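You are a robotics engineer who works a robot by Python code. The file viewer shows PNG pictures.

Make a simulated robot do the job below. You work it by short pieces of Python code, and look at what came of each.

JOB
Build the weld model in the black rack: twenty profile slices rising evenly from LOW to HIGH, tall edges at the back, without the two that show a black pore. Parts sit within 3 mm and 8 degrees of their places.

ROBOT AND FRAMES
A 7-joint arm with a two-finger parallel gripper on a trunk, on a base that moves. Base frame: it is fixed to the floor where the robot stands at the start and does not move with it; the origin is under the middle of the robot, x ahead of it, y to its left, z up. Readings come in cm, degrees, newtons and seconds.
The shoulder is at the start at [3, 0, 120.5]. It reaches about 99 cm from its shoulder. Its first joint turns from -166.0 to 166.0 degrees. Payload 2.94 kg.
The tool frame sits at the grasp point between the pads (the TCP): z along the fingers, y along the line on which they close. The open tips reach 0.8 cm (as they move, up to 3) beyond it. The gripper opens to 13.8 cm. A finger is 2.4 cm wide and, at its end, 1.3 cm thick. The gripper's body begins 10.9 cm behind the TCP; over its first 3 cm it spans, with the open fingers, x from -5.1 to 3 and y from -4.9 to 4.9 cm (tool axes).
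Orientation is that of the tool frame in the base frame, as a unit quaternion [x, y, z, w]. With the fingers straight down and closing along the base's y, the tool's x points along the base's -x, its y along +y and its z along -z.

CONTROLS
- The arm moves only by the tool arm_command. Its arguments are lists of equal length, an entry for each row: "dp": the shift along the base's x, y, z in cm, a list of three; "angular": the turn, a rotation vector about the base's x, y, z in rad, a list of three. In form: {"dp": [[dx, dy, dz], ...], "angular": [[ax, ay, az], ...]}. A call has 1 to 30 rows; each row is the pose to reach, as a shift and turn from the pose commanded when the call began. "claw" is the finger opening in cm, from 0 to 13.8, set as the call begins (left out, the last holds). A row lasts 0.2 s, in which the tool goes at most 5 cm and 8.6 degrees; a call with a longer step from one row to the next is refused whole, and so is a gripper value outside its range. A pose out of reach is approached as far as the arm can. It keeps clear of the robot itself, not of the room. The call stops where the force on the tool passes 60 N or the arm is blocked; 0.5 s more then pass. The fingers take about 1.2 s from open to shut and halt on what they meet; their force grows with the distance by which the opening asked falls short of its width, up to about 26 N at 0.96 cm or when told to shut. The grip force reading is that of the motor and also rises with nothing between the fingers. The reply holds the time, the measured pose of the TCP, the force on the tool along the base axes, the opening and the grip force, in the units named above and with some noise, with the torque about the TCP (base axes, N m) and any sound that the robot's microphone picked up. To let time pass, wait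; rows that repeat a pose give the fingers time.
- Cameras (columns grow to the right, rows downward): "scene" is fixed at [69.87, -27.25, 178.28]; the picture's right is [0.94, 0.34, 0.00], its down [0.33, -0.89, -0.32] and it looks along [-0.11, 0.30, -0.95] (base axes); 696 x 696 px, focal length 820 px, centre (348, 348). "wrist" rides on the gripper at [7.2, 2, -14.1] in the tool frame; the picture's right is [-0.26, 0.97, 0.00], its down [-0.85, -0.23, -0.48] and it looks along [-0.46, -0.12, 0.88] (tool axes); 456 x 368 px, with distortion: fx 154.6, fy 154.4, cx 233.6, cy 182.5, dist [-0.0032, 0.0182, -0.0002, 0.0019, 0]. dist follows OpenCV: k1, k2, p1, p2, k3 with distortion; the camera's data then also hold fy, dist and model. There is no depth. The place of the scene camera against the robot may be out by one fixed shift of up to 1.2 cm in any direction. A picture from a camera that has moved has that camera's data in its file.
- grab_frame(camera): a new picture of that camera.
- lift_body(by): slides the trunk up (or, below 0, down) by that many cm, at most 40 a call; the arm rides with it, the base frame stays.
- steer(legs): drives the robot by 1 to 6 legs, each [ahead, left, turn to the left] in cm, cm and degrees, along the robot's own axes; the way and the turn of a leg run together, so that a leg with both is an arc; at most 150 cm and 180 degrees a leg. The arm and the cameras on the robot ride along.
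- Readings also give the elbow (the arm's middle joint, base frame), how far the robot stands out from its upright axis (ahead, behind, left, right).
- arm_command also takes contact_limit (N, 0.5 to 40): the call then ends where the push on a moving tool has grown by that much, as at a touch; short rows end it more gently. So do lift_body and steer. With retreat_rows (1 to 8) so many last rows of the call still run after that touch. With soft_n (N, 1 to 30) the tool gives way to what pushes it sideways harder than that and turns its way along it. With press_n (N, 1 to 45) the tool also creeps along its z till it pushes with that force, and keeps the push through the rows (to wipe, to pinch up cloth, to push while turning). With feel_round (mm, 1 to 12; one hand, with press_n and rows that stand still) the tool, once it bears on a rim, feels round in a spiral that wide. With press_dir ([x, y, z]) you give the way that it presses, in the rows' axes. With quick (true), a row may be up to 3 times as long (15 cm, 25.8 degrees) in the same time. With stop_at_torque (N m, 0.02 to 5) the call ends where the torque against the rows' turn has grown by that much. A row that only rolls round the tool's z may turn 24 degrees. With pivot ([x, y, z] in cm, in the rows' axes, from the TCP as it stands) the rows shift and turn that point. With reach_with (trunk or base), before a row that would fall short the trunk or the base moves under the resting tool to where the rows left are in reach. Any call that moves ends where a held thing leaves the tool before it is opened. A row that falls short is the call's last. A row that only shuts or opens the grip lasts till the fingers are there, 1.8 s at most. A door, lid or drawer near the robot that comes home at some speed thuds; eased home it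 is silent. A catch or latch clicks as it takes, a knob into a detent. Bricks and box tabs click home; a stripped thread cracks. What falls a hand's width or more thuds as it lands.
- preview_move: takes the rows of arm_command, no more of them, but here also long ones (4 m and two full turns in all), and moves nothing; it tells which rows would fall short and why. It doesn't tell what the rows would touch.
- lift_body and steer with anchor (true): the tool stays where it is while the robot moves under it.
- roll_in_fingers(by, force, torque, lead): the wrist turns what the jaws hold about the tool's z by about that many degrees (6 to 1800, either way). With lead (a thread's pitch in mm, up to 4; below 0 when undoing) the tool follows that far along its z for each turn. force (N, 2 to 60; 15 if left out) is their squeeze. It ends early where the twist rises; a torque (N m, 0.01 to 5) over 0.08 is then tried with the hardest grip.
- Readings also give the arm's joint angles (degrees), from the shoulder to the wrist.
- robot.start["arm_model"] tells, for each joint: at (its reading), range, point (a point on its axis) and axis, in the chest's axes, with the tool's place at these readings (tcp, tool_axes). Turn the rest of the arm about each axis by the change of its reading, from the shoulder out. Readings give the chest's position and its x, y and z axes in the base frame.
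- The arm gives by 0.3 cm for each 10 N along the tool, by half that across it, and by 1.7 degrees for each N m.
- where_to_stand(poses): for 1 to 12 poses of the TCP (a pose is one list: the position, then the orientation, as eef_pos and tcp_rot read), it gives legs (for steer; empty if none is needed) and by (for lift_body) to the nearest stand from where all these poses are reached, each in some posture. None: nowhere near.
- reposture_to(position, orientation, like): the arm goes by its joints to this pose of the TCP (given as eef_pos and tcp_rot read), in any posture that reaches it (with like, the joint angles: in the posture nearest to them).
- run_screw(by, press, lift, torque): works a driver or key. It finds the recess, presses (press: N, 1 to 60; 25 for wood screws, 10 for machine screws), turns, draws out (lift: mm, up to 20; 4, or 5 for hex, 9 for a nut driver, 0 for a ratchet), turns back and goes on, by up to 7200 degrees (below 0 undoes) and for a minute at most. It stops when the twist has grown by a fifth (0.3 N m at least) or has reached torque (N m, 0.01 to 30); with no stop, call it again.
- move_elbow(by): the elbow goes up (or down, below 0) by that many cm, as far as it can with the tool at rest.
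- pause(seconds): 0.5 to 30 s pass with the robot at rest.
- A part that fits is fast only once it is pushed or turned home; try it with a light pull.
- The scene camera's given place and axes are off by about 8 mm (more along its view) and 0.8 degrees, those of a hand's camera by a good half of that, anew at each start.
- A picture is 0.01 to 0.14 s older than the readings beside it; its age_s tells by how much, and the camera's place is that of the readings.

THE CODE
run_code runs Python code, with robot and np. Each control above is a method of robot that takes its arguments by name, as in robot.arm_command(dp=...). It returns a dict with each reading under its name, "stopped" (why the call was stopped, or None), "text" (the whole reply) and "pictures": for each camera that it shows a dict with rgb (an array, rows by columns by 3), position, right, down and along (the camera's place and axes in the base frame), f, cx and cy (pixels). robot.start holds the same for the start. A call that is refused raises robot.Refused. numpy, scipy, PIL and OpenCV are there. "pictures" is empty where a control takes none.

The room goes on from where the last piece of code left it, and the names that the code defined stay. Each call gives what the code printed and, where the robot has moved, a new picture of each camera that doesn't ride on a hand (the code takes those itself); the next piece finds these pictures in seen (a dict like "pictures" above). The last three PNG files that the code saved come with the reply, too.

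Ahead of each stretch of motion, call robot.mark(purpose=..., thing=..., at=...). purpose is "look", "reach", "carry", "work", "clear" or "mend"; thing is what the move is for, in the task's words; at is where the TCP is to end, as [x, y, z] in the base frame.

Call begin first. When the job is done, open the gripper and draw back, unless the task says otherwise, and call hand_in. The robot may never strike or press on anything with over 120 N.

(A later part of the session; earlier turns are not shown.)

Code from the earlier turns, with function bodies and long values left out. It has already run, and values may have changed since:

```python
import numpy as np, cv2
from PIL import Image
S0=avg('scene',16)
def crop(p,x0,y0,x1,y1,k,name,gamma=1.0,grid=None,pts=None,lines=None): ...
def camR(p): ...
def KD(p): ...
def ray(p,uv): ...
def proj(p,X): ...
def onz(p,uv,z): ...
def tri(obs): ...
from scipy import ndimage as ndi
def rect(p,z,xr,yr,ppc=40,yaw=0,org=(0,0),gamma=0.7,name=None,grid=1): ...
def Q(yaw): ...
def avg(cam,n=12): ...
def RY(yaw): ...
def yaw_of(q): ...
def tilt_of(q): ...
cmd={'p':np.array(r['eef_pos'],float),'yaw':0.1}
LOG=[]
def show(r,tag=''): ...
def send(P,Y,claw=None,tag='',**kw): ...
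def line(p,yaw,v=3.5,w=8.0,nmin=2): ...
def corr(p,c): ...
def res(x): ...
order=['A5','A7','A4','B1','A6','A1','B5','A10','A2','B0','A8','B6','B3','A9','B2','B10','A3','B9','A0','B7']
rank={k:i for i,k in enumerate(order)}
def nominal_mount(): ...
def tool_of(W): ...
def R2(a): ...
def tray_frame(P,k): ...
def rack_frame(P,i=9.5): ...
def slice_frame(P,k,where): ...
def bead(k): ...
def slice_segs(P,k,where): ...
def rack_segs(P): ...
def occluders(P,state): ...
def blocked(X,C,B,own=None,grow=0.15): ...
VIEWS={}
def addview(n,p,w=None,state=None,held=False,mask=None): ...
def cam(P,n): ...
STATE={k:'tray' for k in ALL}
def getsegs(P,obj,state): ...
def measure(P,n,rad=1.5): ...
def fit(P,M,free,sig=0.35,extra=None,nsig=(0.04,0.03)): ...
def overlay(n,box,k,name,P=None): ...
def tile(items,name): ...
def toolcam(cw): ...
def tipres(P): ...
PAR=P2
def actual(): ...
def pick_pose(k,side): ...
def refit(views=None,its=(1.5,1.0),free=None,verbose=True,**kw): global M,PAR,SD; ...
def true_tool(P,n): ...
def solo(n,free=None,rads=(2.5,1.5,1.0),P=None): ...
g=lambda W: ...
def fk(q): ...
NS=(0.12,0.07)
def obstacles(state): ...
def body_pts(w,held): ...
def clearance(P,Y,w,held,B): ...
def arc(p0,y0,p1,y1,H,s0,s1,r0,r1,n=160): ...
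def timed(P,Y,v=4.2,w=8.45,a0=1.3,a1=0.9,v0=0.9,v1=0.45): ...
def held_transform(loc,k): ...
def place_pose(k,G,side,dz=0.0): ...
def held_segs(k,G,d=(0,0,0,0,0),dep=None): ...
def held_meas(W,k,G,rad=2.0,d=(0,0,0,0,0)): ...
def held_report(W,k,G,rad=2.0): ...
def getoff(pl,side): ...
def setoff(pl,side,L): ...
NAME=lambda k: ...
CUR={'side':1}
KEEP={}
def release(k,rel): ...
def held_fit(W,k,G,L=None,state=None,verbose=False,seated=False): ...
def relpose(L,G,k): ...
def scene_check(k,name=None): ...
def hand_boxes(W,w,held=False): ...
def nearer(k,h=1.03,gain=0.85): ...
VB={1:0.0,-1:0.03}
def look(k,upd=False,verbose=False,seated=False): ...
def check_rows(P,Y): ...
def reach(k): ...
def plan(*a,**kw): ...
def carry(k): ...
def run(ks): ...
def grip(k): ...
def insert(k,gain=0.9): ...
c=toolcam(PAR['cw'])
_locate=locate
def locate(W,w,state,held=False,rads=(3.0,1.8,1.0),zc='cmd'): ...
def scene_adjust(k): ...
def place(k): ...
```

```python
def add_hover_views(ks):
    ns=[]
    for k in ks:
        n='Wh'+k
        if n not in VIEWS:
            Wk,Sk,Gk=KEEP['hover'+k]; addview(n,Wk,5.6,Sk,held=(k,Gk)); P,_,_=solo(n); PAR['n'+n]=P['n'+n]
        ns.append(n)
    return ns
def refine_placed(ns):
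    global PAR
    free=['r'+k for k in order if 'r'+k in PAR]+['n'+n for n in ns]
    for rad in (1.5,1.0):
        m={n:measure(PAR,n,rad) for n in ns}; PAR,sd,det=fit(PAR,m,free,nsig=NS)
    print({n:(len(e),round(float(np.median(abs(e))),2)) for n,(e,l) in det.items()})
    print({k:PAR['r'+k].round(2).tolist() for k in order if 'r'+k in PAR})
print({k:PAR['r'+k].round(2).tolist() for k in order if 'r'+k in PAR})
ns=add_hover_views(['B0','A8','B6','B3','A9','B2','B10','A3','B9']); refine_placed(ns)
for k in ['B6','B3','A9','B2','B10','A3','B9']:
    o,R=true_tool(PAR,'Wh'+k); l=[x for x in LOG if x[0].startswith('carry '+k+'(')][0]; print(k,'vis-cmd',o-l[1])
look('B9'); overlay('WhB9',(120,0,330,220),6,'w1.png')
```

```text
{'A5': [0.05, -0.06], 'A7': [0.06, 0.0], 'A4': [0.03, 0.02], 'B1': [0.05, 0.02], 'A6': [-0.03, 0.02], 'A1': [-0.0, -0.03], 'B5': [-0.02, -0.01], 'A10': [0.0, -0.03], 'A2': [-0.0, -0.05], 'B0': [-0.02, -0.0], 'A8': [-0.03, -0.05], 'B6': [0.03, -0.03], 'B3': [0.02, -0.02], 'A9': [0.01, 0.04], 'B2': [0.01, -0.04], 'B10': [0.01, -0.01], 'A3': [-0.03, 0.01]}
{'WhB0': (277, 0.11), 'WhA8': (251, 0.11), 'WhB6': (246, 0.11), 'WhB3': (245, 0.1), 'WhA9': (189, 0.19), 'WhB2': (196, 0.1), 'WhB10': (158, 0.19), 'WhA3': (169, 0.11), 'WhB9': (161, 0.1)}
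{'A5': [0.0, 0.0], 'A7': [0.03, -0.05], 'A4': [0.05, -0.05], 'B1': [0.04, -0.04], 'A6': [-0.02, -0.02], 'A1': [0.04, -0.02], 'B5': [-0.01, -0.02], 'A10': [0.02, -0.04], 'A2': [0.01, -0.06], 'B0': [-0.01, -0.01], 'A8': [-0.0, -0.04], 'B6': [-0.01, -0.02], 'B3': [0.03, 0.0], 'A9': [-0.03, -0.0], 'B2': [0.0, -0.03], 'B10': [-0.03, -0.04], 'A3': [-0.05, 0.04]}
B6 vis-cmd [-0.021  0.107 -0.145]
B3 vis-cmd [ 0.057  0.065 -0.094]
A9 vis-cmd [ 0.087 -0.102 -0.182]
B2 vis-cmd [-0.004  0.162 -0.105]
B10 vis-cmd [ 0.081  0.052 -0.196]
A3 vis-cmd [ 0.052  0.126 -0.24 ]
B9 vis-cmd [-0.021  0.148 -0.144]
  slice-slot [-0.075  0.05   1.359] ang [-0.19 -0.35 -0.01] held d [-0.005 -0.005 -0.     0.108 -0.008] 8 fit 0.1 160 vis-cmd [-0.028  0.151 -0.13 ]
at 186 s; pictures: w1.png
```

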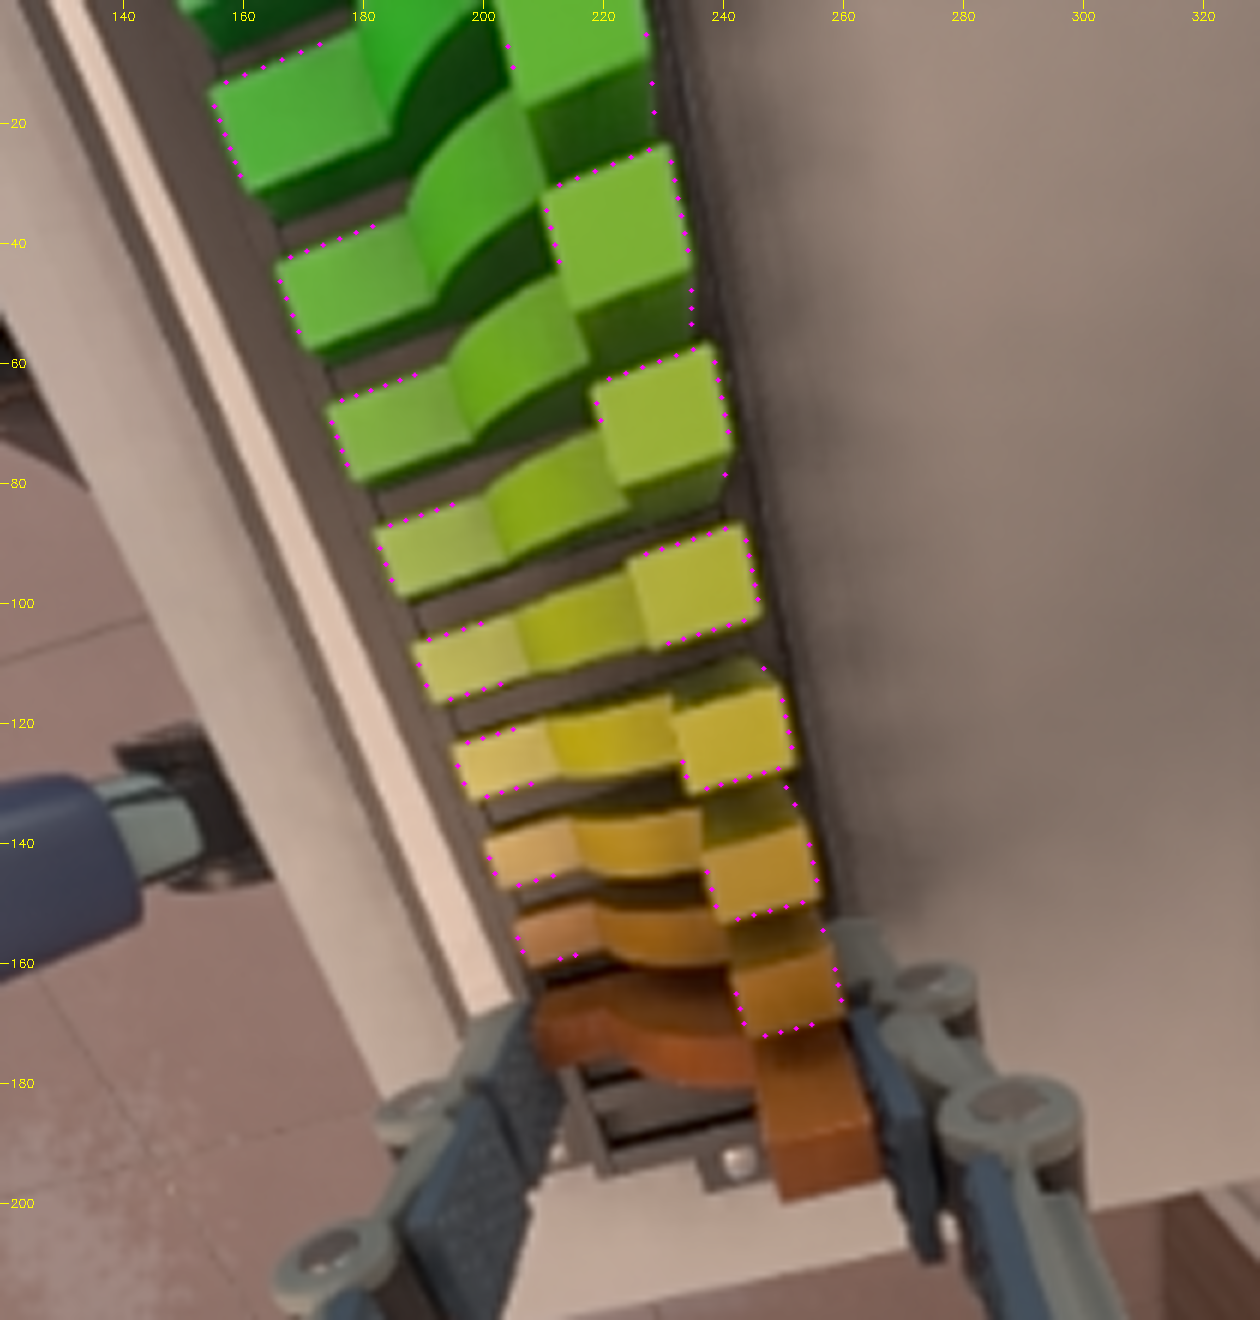

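```python
CUR['e'][:2]=[-0.06,0.04]; VB[-1]=0.03
def hover(k):
    carry(k); ns.extend(add_hover_views([k])); refine_placed(ns[-7:]); look(k)
try:
    ok=insert('B9')
    if ok:
        release('B9',CUR['e']-[0,VB[-1],0]); L=reach('A0')
finally: crop(CUR['W'],100,80,340,270,5,'w0.png',0.6,10)
```

```text
insert t 187.5 pos [50.33, -13.95, 93.09] yaw -85.79 tilt [-0.09  0.24] F [-0.4, 0.1, 0.2] w 5.6 ff 12.9 stop None []
  slice-slot [0.024 0.019 0.024] ang [-0.19 -0.08  0.04] held d [-0.007  0.003  0.003 -0.14   0.009] 7 fit 0.1 166 vis-cmd [ 0.035  0.168 -0.109]
  seated
open t 188.0 pos [50.34, -13.95, 93.09] yaw -85.79 tilt [-0.09  0.24] F [-0.8, -0.9, -0.5] w 6.98 ff 0.1 stop None []
reach A0(np.float64(104.0), 4, 2, 16) t 191.6 pos [70.0, 15.49, 92.86] yaw -91.46 tilt [-0.078  0.244] F [-1.2, -1.1, -0.4] w 7.04 ff 0.0 stop None []
  at pick: err [ 0.024 -0.08  -0.012] 0.03 vis-cmd [ 0.09   0.087 -0.126  0.112] fit 0.19 50 joints [-33.0, 54.1, -28.6, 80.9, 29.6, 52.5, 87.9]
at 192 s; pictures: scene, w0.png
```

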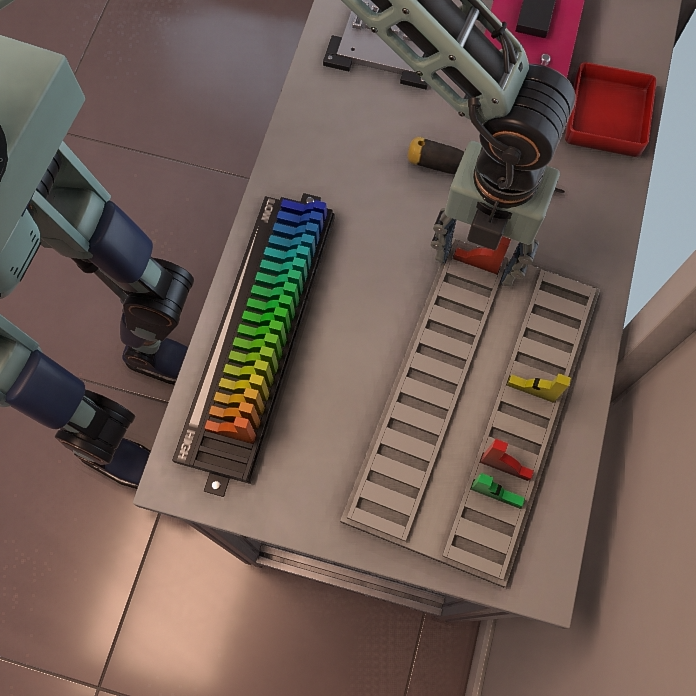

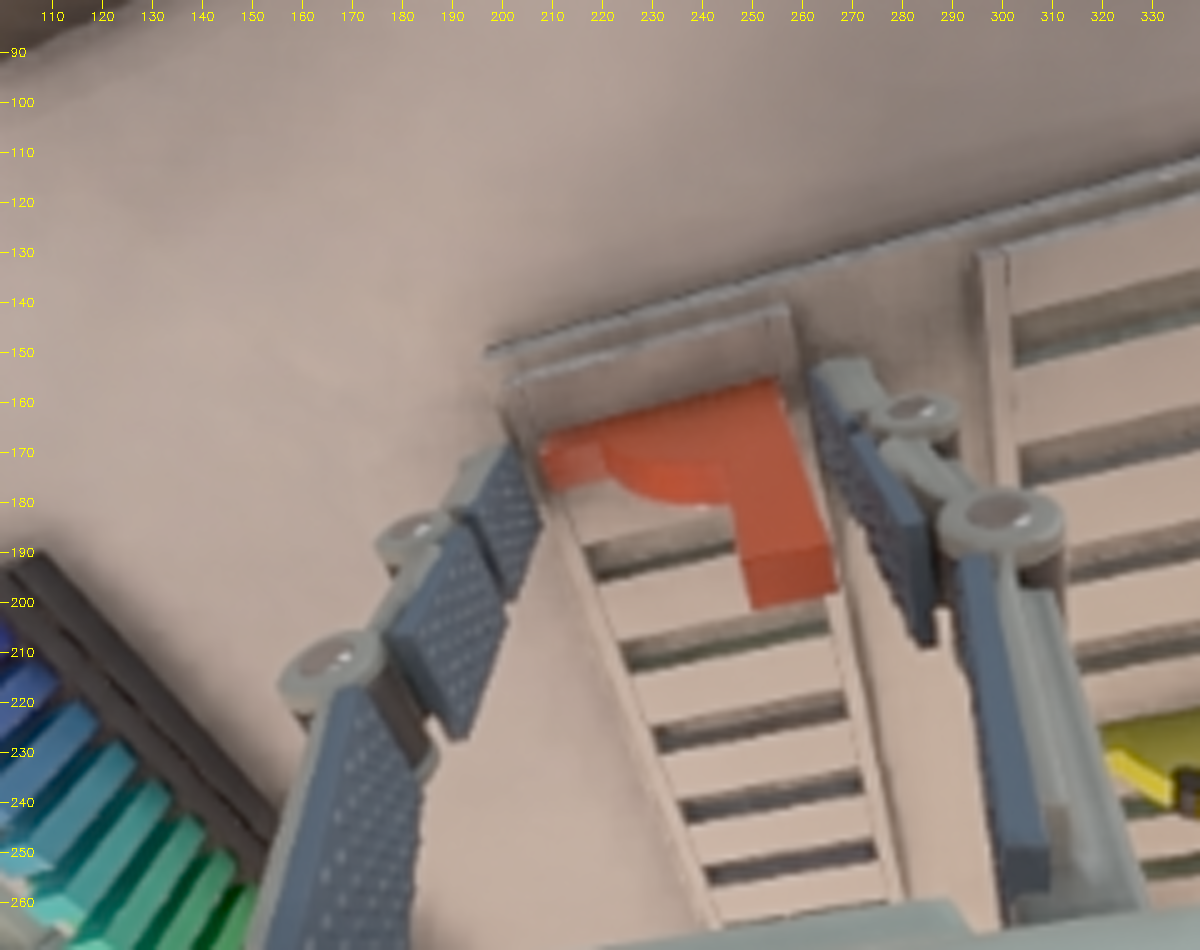

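```python
CUR['L']['cnt']=61
grip('A0'); print(CUR['G'])
assert abs(CUR['G'][0][0]-0.4)<0.2 and abs(CUR['G'][0][2]-3.15)<0.15
hover('A0'); crop(CUR['W'],160,110,310,250,8,'w0.png',0.6,10)
```

```text
close t 192.6 pos [69.99, 15.49, 92.88] yaw -91.46 tilt [-0.078  0.244] F [0.3, 0.1, 0.0] w 5.61 ff 12.8 stop None []
  gripped: err [ 0.112 -0.124  0.051] G [0.402 0.    3.202] d [ 0.005 -0.06   0.005  0.148  0.001] 9 fit 0.16 34
(array([0.402, 0.   , 3.202]), array([[ 0.   ,  1.   ,  0.002],
       [ 1.   , -0.   ,  0.   ],
       [ 0.   ,  0.002, -1.   ]]))
carry A0(np.float64(105.7), 4, 2, 17) t 196.5 pos [50.38, -15.75, 94.32] yaw -85.54 tilt [-0.078 -0.084] F [0.1, 0.6, -0.1] w 5.61 ff 12.9 stop None []
  slice-slot [-0.025  0.025  1.265] ang [-0.18 -0.04  0.05] held d [-0.004  0.004  0.005  0.245 -0.034] 8 fit 0.1 162 vis-cmd [ 0.009  0.157 -0.205]
{'WhB3': (244, 0.1), 'WhA9': (188, 0.2), 'WhB2': (196, 0.1), 'WhB10': (160, 0.18), 'WhA3': (169, 0.1), 'WhB9': (163, 0.1), 'WhA0': (162, 0.1)}
{'A5': [0.0, 0.0], 'A7': [0.0, 0.0], 'A4': [0.0, 0.0], 'B1': [-0.0, 0.01], 'A6': [-0.01, -0.04], 'A1': [0.05, -0.04], 'B5': [0.0, -0.03], 'A10': [0.03, -0.05], 'A2': [0.02, -0.08], 'B0': [-0.0, -0.02], 'A8': [0.01, -0.05], 'B6': [0.0, -0.02], 'B3': [0.04, -0.0], 'A9': [-0.02, -0.01], 'B2': [0.02, -0.03], 'B10': [-0.02, -0.03], 'A3': [-0.02, 0.05], 'B9': [0.02, 0.02]}
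  slice-slot [-0.018  0.024  1.245] ang [-0.17 -0.04  0.08] held d [-0.005  0.002  0.005  0.243 -0.031] 8 fit 0.1 161 vis-cmd [ 0.019  0.16  -0.226]
at 196 s; pictures: scene, w0.png
```

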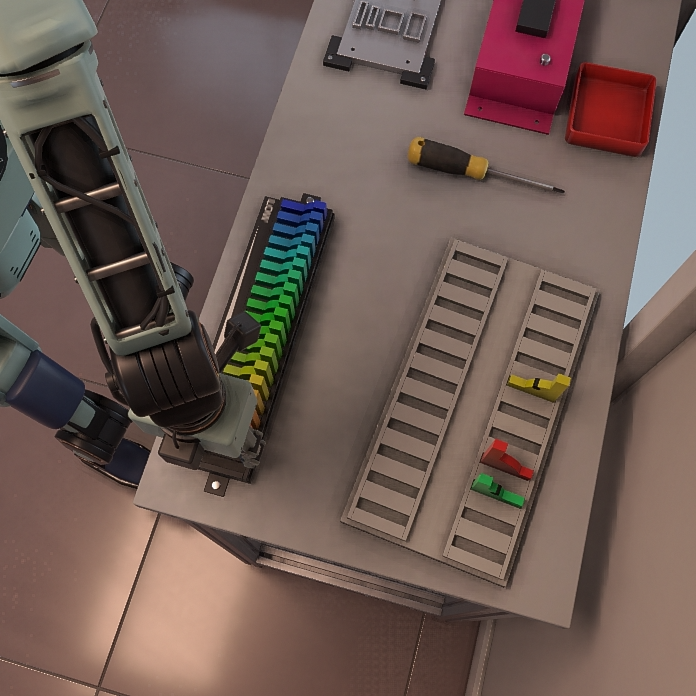

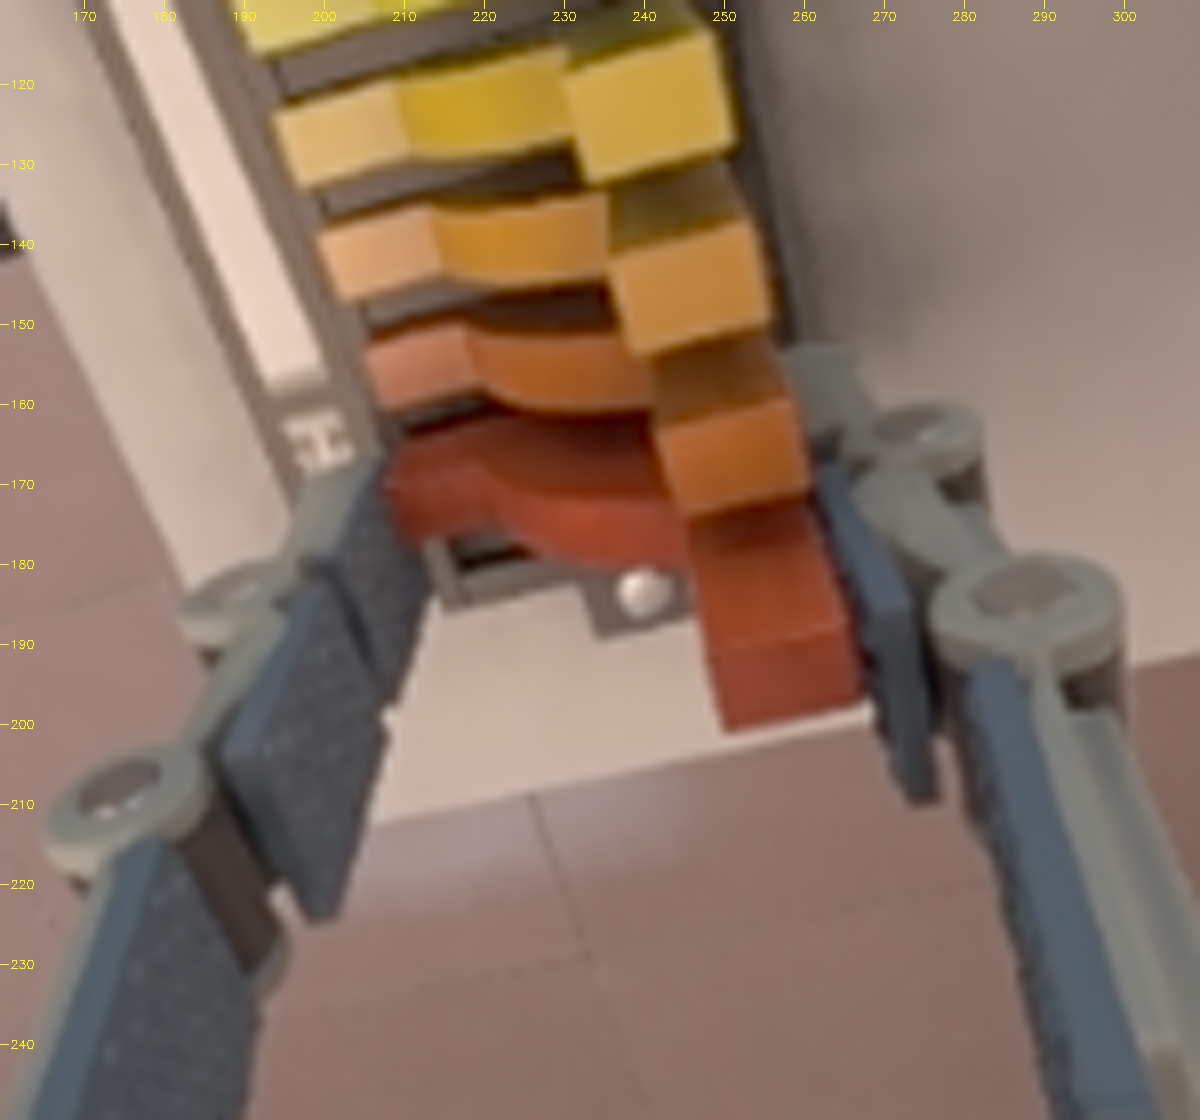

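```python
CUR['e'][2]+=0.06
try:
    ok=insert('A0')
    if ok:
        release('A0',CUR['e']-[0,VB[-1],0]); L=reach('B7'); grip('B7')
        assert abs(CUR['G'][0][0]+0.38)<0.2 and abs(CUR['G'][0][2]-3.15)<0.15
        hover('B7')
finally: crop(CUR['W'],140,90,330,260,7,'w0.png',0.6,10)
```

```text
insert t 198.2 pos [50.47, -15.79, 93.14] yaw -85.70 tilt [-0.084  0.078] F [0.7, 1.1, -0.6] w 5.61 ff 12.9 stop None []
  slice-slot [ 0.023 -0.022  0.059] ang [-0.21  0.16  0.1 ] held d [-0.003  0.003  0.008  0.06  -0.029] 7 fit 0.1 162 vis-cmd [ 0.06   0.141 -0.11 ]
  seated
open t 198.7 pos [50.47, -15.78, 93.13] yaw -85.38 tilt [-0.007  0.162] F [-0.5, -0.1, 0.3] w 7.0 ff 0.1 stop None []
reach B7(np.float64(102.0), 9, 9, 14) t 202.0 pos [80.39, -6.44, 93.02] yaw -91.46 tilt [-0.078  0.244] F [-1.3, -0.7, -0.8] w 7.03 ff 0.1 stop None []
  at pick: err [-0.043 -0.039  0.093] 0.19 vis-cmd [ 0.035  0.088 -0.028  0.286] fit 0.11 110 joints [-6.4, 68.4, -30.1, 50.2, 30.5, 67.6, 73.2]
close t 202.5 pos [80.4, -6.43, 93.03] yaw -91.46 tilt [-0.078  0.244] F [-0.7, 0.4, 2.2] w 5.61 ff 12.5 stop None []
  gripped: err [-0.036 -0.034  0.083] G [-0.289  0.     3.233] d [ 0.003 -0.032  0.002  0.154 -0.022] 9 fit 0.2 97
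carry B7(np.float64(104.7), 4, 2, 28) t 208.6 pos [50.51, -17.17, 94.47] yaw 94.78 tilt [-0.246  0.071] F [0.9, 0.5, -0.2] w 5.61 ff 13.0 stop None []
  slice-slot [ 0.039 -0.02   1.432] ang [0.3  0.28 0.13] held d [ 0.008  0.01   0.015 -0.365 -0.057] 12 fit 0.22 83 vis-cmd [ 0.115 -0.031 -0.063]
{'WhA9': (186, 0.19), 'WhB2': (196, 0.11), 'WhB10': (158, 0.17), 'WhA3': (169, 0.1), 'WhB9': (162, 0.1), 'WhA0': (162, 0.1), 'WhB7': (80, 0.16)}
{'A5': [0.0, 0.0], 'A7': [0.0, 0.0], 'A4': [0.0, 0.0], 'B1': [0.0, 0.03], 'A6': [-0.0, 0.04], 'A1': [0.07, 0.02], 'B5': [-0.01, -0.02], 'A10': [0.01, -0.03], 'A2': [0.01, -0.06], 'B0': [-0.01, -0.0], 'A8': [0.0, -0.03], 'B6': [-0.0, -0.01], 'B3': [0.04, 0.01], 'A9': [-0.02, 0.01], 'B2': [0.01, -0.01], 'B10': [-0.02, -0.01], 'A3': [-0.03, 0.06], 'B9': [0.02, 0.04], 'A0': [0.01, 0.04]}
  slice-slot [0.003 0.004 1.42 ] ang [ 0.19 -0.29  0.12] held d [-0.002  0.009 -0.004  0.2   -0.113] 13 fit 0.17 81 vis-cmd [ 0.088 -0.017 -0.057]
at 209 s; pictures: scene, w0.png
```

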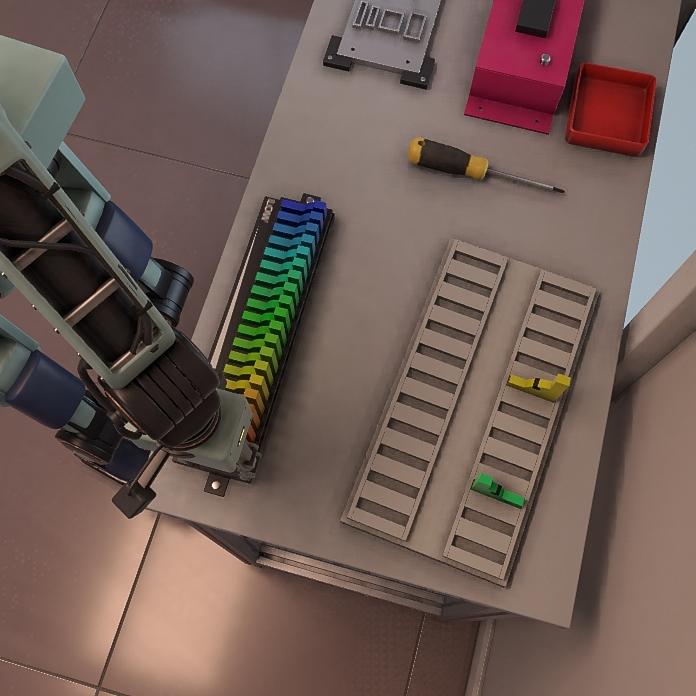

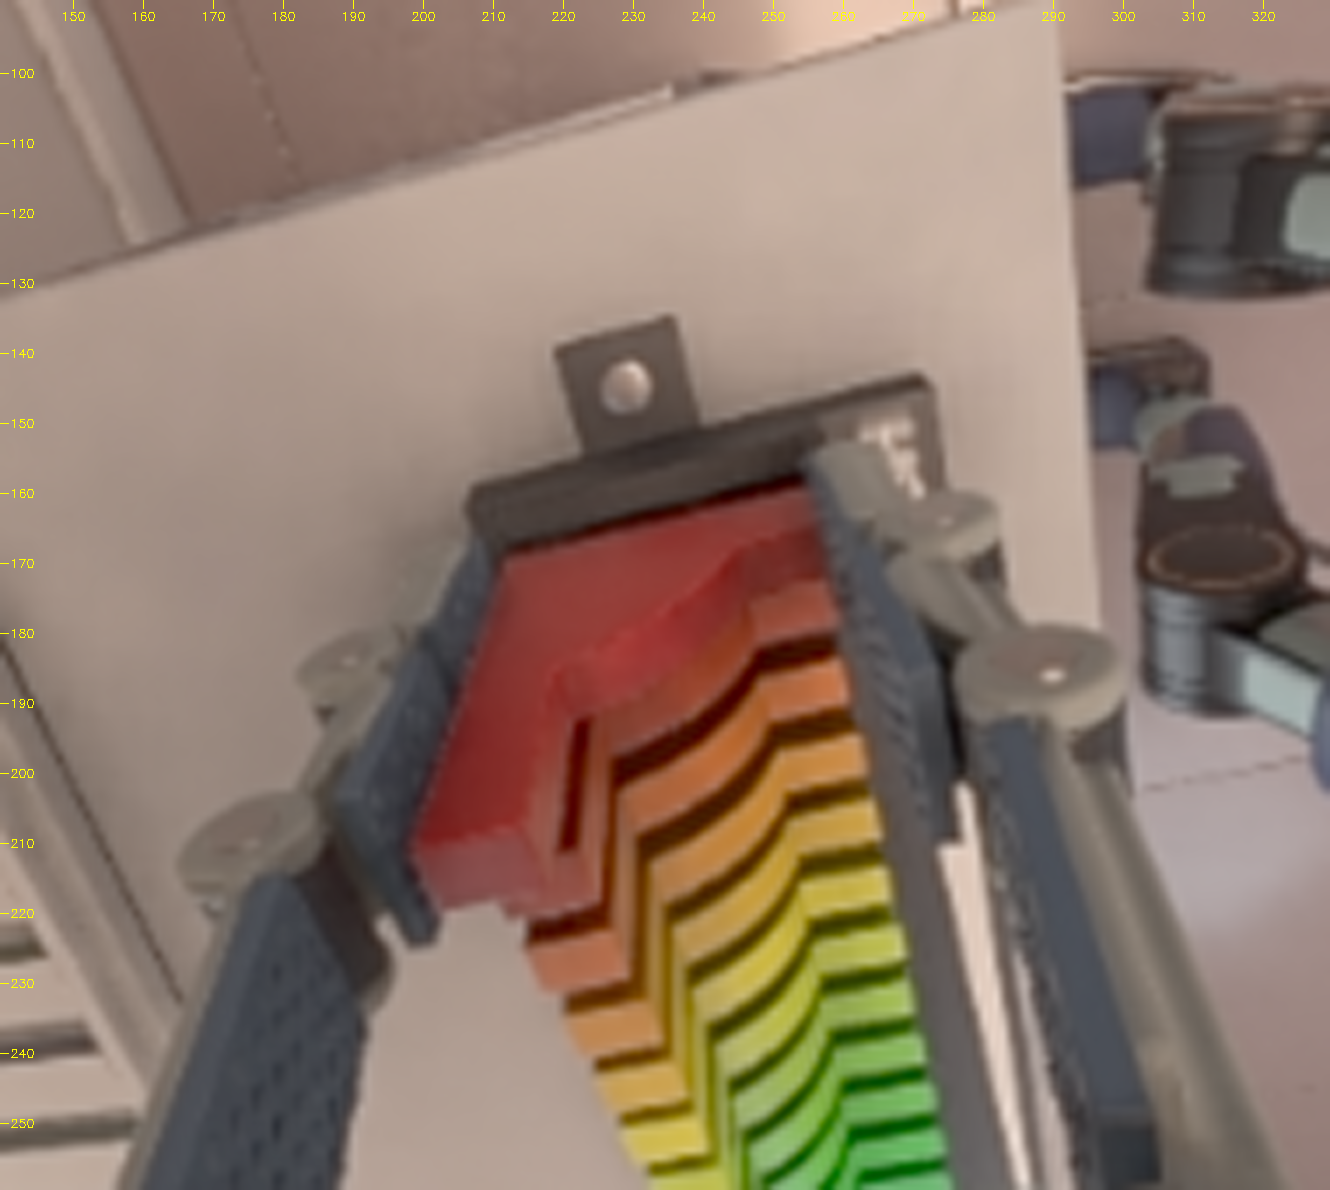

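```python
def rim_profile(W,c,k):
    so,sR=rack_frame(PAR,rank[k]); vs=np.arange(-1.3,0.05,0.05); us=np.linspace(-1.8,1.8,25); out=[]
    for v in vs:
        uv=proj(c,so+np.c_[us,np.full(25,v),np.full(25,PAR['rack'][4])]@sR.T)
        out.append([ndi.map_coordinates(W['rgb'][...,j],[uv[:,1],uv[:,0]],order=3).mean() for j in range(3)])
    return vs,np.array(out)
import matplotlib; matplotlib.use('Agg'); import matplotlib.pyplot as plt
fig,ax=plt.subplots(1,3,figsize=(15,5))
for a_,(k,W,c) in zip(ax,[('A9',KEEP['hoverA9'][0],cam(PAR,'WhA9')),('B10',KEEP['hoverB10'][0],cam(PAR,'WhB10')),('B7',CUR['W'],CUR['L']['cam'])]):
    vs,pr=rim_profile(W,c,k)
    for j,col in enumerate('rgb'): a_.plot(vs,pr[:,j],col)
    a_.axvline(-0.563,color='k'); a_.set_title(k); a_.grid()
plt.savefig('p.png',dpi=80)
```

```text
Traceback (most recent call last):
  File "code41", line 8, in <module>
    import matplotlib; matplotlib.use('Agg'); import matplotlib.pyplot as plt
    ^^^^^^^^^^^^^^^^^
ModuleNotFoundError: No module named 'matplotlib'
at 209 s; pictures: none, as the robot has not moved
```

```python
PR=[rim_profile(W,c,k) for k,W,c in [('A9',KEEP['hoverA9'][0],cam(PAR,'WhA9')),('B10',KEEP['hoverB10'][0],cam(PAR,'WhB10')),('B7',CUR['W'],CUR['L']['cam'])]]
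for i,v in enumerate(PR[0][0]): print('%.2f'%v,*[p[1][i].round(0) for p in PR])
```

```text
-1.30 [12.  7.  5.] [13.  8.  5.] [30. 23. 20.]
-1.25 [15. 10.  7.] [14.  8.  6.] [32. 24. 21.]
-1.20 [20. 15. 12.] [19. 13. 10.] [34. 26. 23.]
-1.15 [26. 20. 18.] [25. 19. 16.] [35. 27. 24.]
-1.10 [31. 24. 21.] [31. 24. 21.] [36. 27. 24.]
-1.05 [32. 26. 23.] [34. 27. 24.] [36. 27. 24.]
-1.00 [32. 26. 22.] [35. 28. 24.] [35. 27. 23.]
-0.95 [31. 25. 21.] [35. 27. 24.] [35. 26. 23.]
-0.90 [31. 24. 21.] [34. 26. 23.] [34. 26. 22.]
-0.85 [30. 24. 20.] [34. 26. 23.] [34. 25. 22.]
-0.80 [30. 24. 21.] [34. 26. 23.] [33. 25. 22.]
-0.75 [30. 24. 20.] [34. 26. 23.] [33. 25. 22.]
-0.70 [28. 23. 18.] [33. 26. 23.] [32. 25. 22.]
-0.65 [24. 19. 14.] [31. 24. 21.] [30. 22. 20.]
-0.60 [19. 15.  8.] [27. 20. 17.] [26. 18. 15.]
-0.55 [14. 11.  2.] [22. 16. 13.] [21. 12. 10.]
-0.50 [13. 11. -1.] [18. 12.  8.] [17.  6.  5.]
-0.45 [18. 17. -0.] [15.  9.  4.] [16.  2.  1.]
-0.40 [27. 27.  3.] [15.  8.  2.] [19.  1. -0.]
-0.35 [38. 39.  8.] [17.  9.  0.] [26.  2.  1.]
-0.30 [47. 49. 12.] [22. 12.  1.] [37.  7.  5.]
-0.25 [53. 55. 13.] [31. 20.  3.] [51. 13. 11.]
-0.20 [55. 57. 11.] [43. 29.  7.] [64. 19. 16.]
-0.15 [56. 58.  9.] [54. 38. 11.] [75. 23. 21.]
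-0.10 [56. 59.  7.] [62. 45. 13.] [82. 25. 22.]
-0.05 [56. 59.  6.] [67. 48. 13.] [86. 24. 21.]
0.00 [57. 60.  5.] [69. 48. 10.] [88. 23. 20.]
at 209 s; pictures: none, as the robot has not moved
```

```python
CUR['e'][:2]=[0.015,0.0]
ok=insert('B7')
if ok:
    release('B7',CUR['e'])
    p0=cmd['p'].copy(); end=np.array([45.,-21.,112.]); t=np.linspace(0,1,60)[:,None]
    a=p0+[0,0,9.5]; b=p0+[0,0,15.]
    Pp=np.vstack([p0+np.linspace(0,1,30,endpoint=False)[:,None]*(a-p0),(1-t)**2*a+2*t*(1-t)*b+t*t*end])
    Pr,Yr=timed(Pp,np.full(len(Pp),cmd['yaw'])); check_rows(Pr,Yr)
    robot.mark(purpose='clear',thing='weld model in the black rack',at=end.tolist())
    r=send(Pr,Yr,tag='clear')
    SF=avg('scene',16); WF=avg('wrist',12)
    crop(SF,150,180,360,510,5,'s1.png',0.8); crop(WF,100,60,380,290,5,'w0.png',0.7)
```

```text
insert t 210.2 pos [50.58, -17.28, 93.11] yaw 94.78 tilt [-0.246  0.071] F [-0.7, 0.1, 2.0] w 5.61 ff 12.9 stop None []
  slice-slot [0.011 0.021 0.01 ] ang [ 0.32 -0.05  0.13] held d [ 0.009  0.046  0.015 -0.02  -0.053] 8 fit 0.13 70 vis-cmd [ 0.114 -0.03  -0.065]
  seated
open t 210.8 pos [50.57, -17.28, 93.1] yaw 94.78 tilt [-0.084  0.078] F [0.8, -0.2, 0.4] w 7.02 ff 0.3 stop None []
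clear t 212.8 pos [45.15, -20.89, 111.93] yaw 94.78 tilt [ 0. -0.] F [1.0, -0.5, 0.1] w 7.02 ff 0.0 stop None []
at 213 s; pictures: scene, s1.png, w0.png
```

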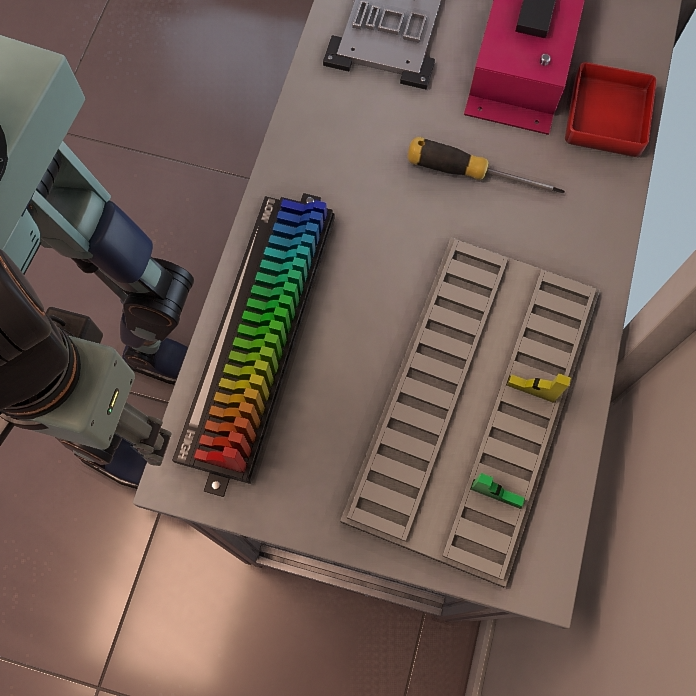

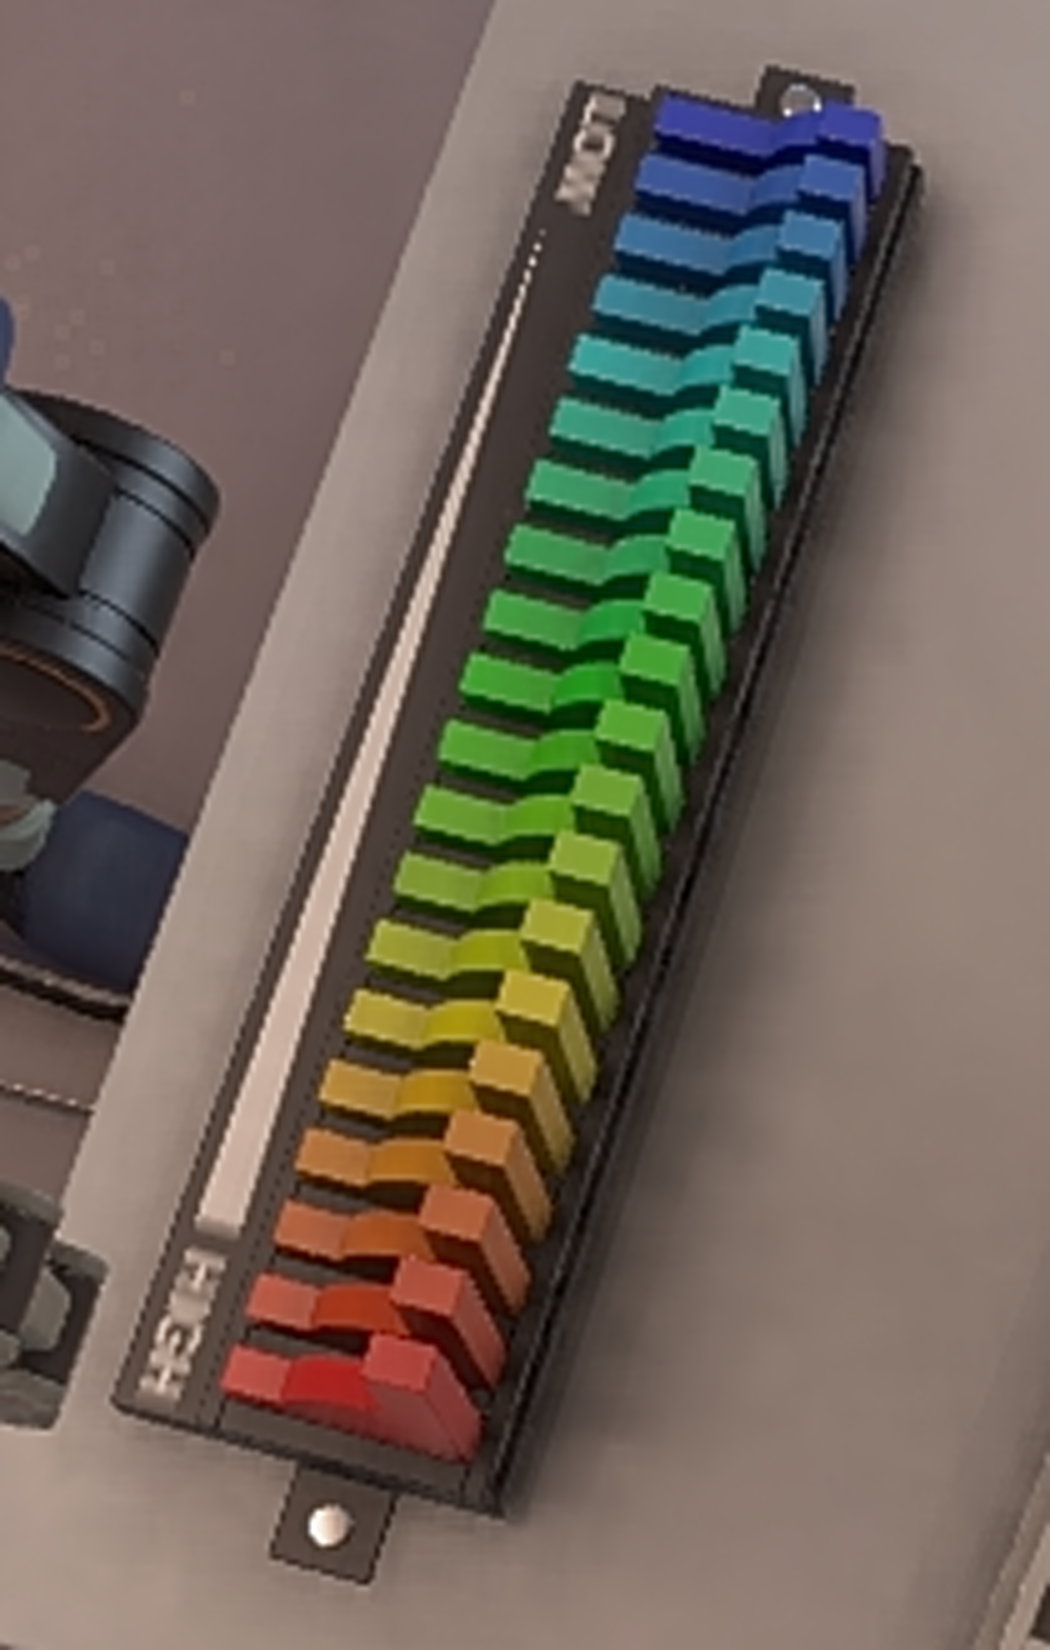

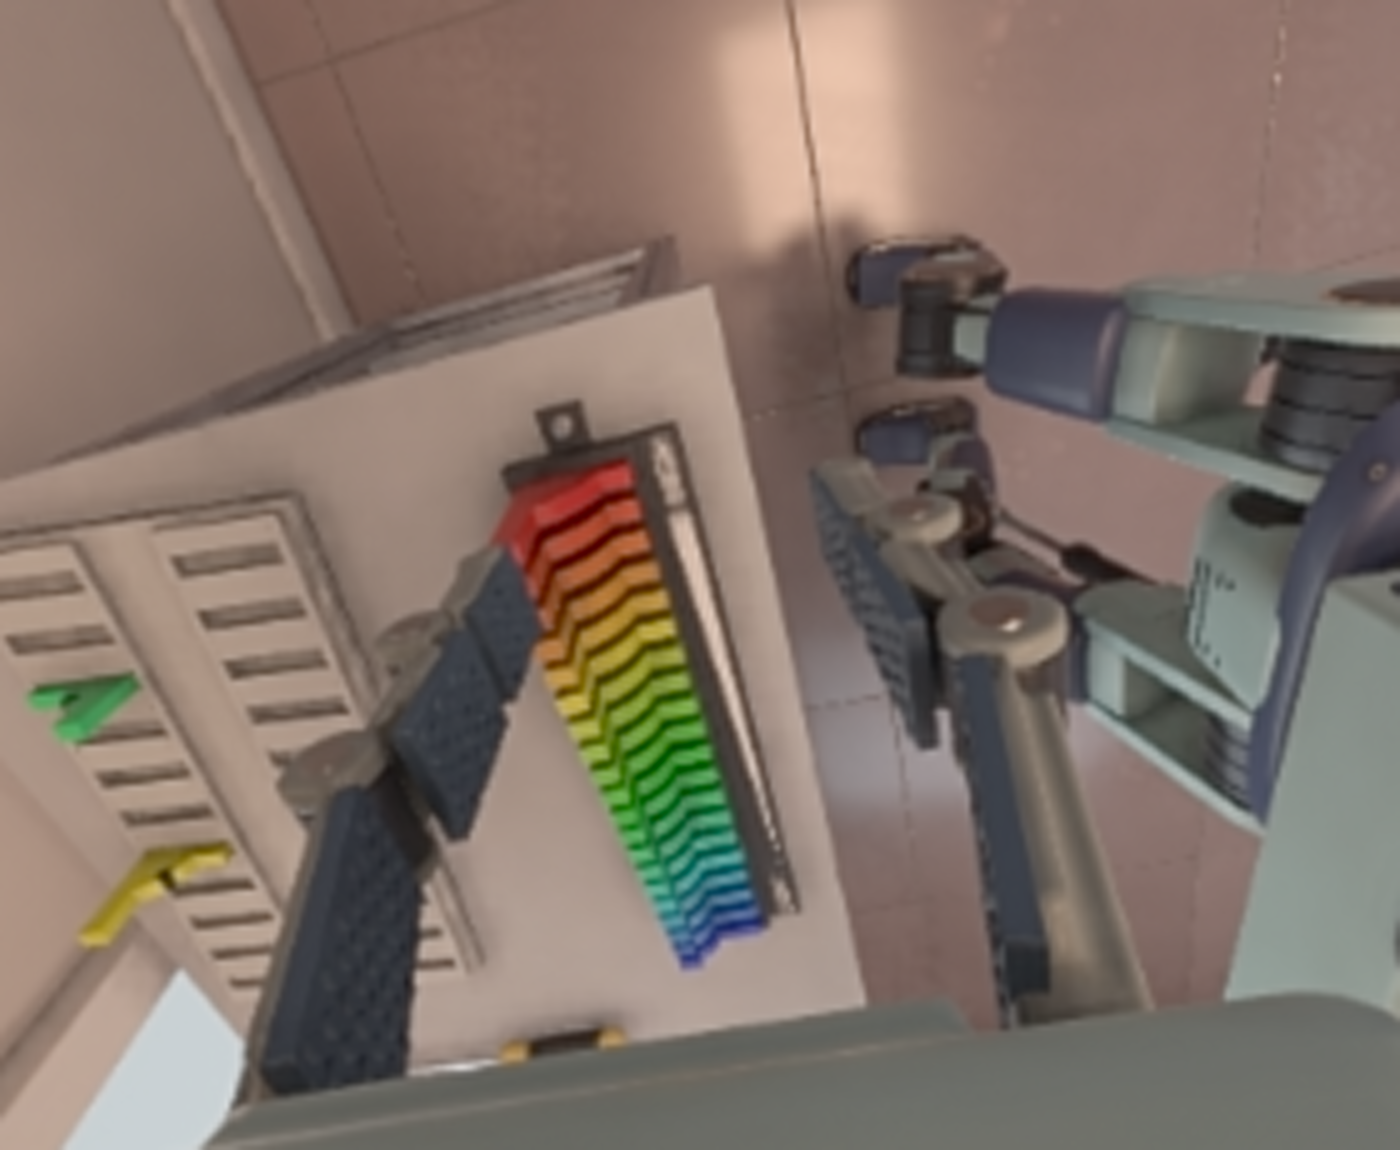

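```python
addview('SF',SF,state=STATE); P=dict(PAR)
for rad in (1.5,1.0):
    P,sd,det=fit(P,{'SF':measure(P,'SF',rad)},['r'+k for k in order])
print('median px',np.median(abs(det['SF'][0])))
m=measure(P,'SF',1.0); c=cam(P,'SF')
for k in order:
    idx,tt,uv,nr=m[k]; S=getsegs(P,k,STATE); e=((proj(c,S[idx,0]*(1-tt[:,None])+S[idx,1]*tt[:,None])-uv)*nr).sum(1)
    print(rank[k]+1,k,'offset mm',(P['r'+k]*10).round(1),'height cm %.2f'%(P['s'+k][2]-88.93),'edge rms px %.2f'%np.sqrt((e**2).mean()),len(e))
d=np.abs(SF['rgb']-S0['rgb']).max(-1); Image.fromarray(np.clip(d*4,0,255).astype(np.uint8)).save('d.png')
```

```text
median px 0.10000000000001524
1 A5 offset mm [0.1 0.1] height cm 3.60 edge rms px 0.16 11
2 A7 offset mm [0.3 0.8] height cm 3.86 edge rms px 0.10 12
3 A4 offset mm [0.4 0.7] height cm 4.15 edge rms px 0.13 12
4 B1 offset mm [0.2 0.7] height cm 4.38 edge rms px 0.13 13
5 A6 offset mm [-0.4  0.7] height cm 4.63 edge rms px 0.14 14
6 A1 offset mm [0.1 0.7] height cm 4.87 edge rms px 0.17 14
7 B5 offset mm [-0.3  0.6] height cm 5.10 edge rms px 0.20 13
8 A10 offset mm [-0.3  0.4] height cm 5.33 edge rms px 0.24 13
9 A2 offset mm [-0.1  0.1] height cm 5.62 edge rms px 0.13 14
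10 B0 offset mm [-0.3  0.7] height cm 5.83 edge rms px 0.17 15
11 A8 offset mm [-0.2  0.3] height cm 6.11 edge rms px 0.16 15
12 B6 offset mm [-0.4  0.5] height cm 6.35 edge rms px 0.13 15
13 B3 offset mm [0.  0.5] height cm 6.63 edge rms px 0.12 15
14 A9 offset mm [-0.5  0.4] height cm 6.91 edge rms px 0.13 15
15 B2 offset mm [-0.2  0.3] height cm 7.17 edge rms px 0.20 15
16 B10 offset mm [-0.6  0.2] height cm 7.35 edge rms px 0.21 14
17 A3 offset mm [-0.5  0.6] height cm 7.67 edge rms px 0.12 14
18 B9 offset mm [0.  0.3] height cm 7.85 edge rms px 0.18 14
19 A0 offset mm [-0.3  0.4] height cm 8.11 edge rms px 0.23 15
20 B7 offset mm [-0.3  0.1] height cm 8.37 edge rms px 0.18 13
at 213 s; pictures: d.png
```

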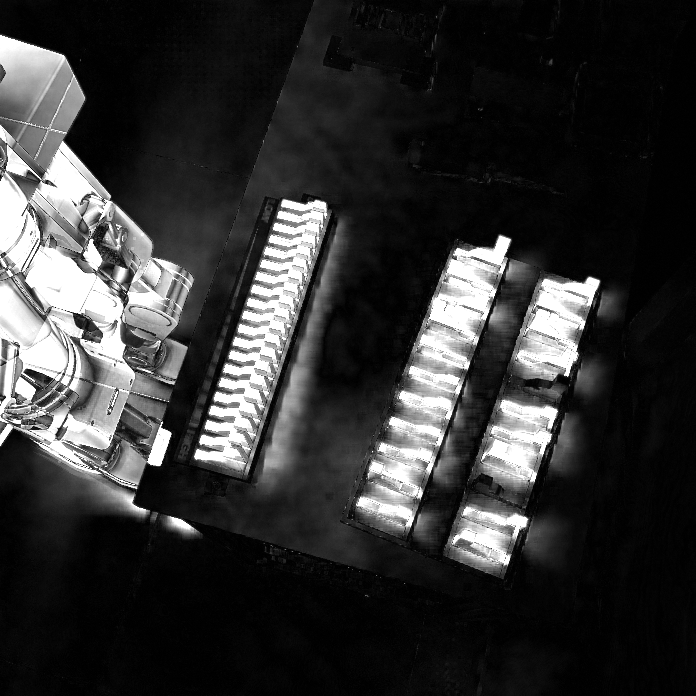

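Request:
hand_in()

```text
Handed in.
```

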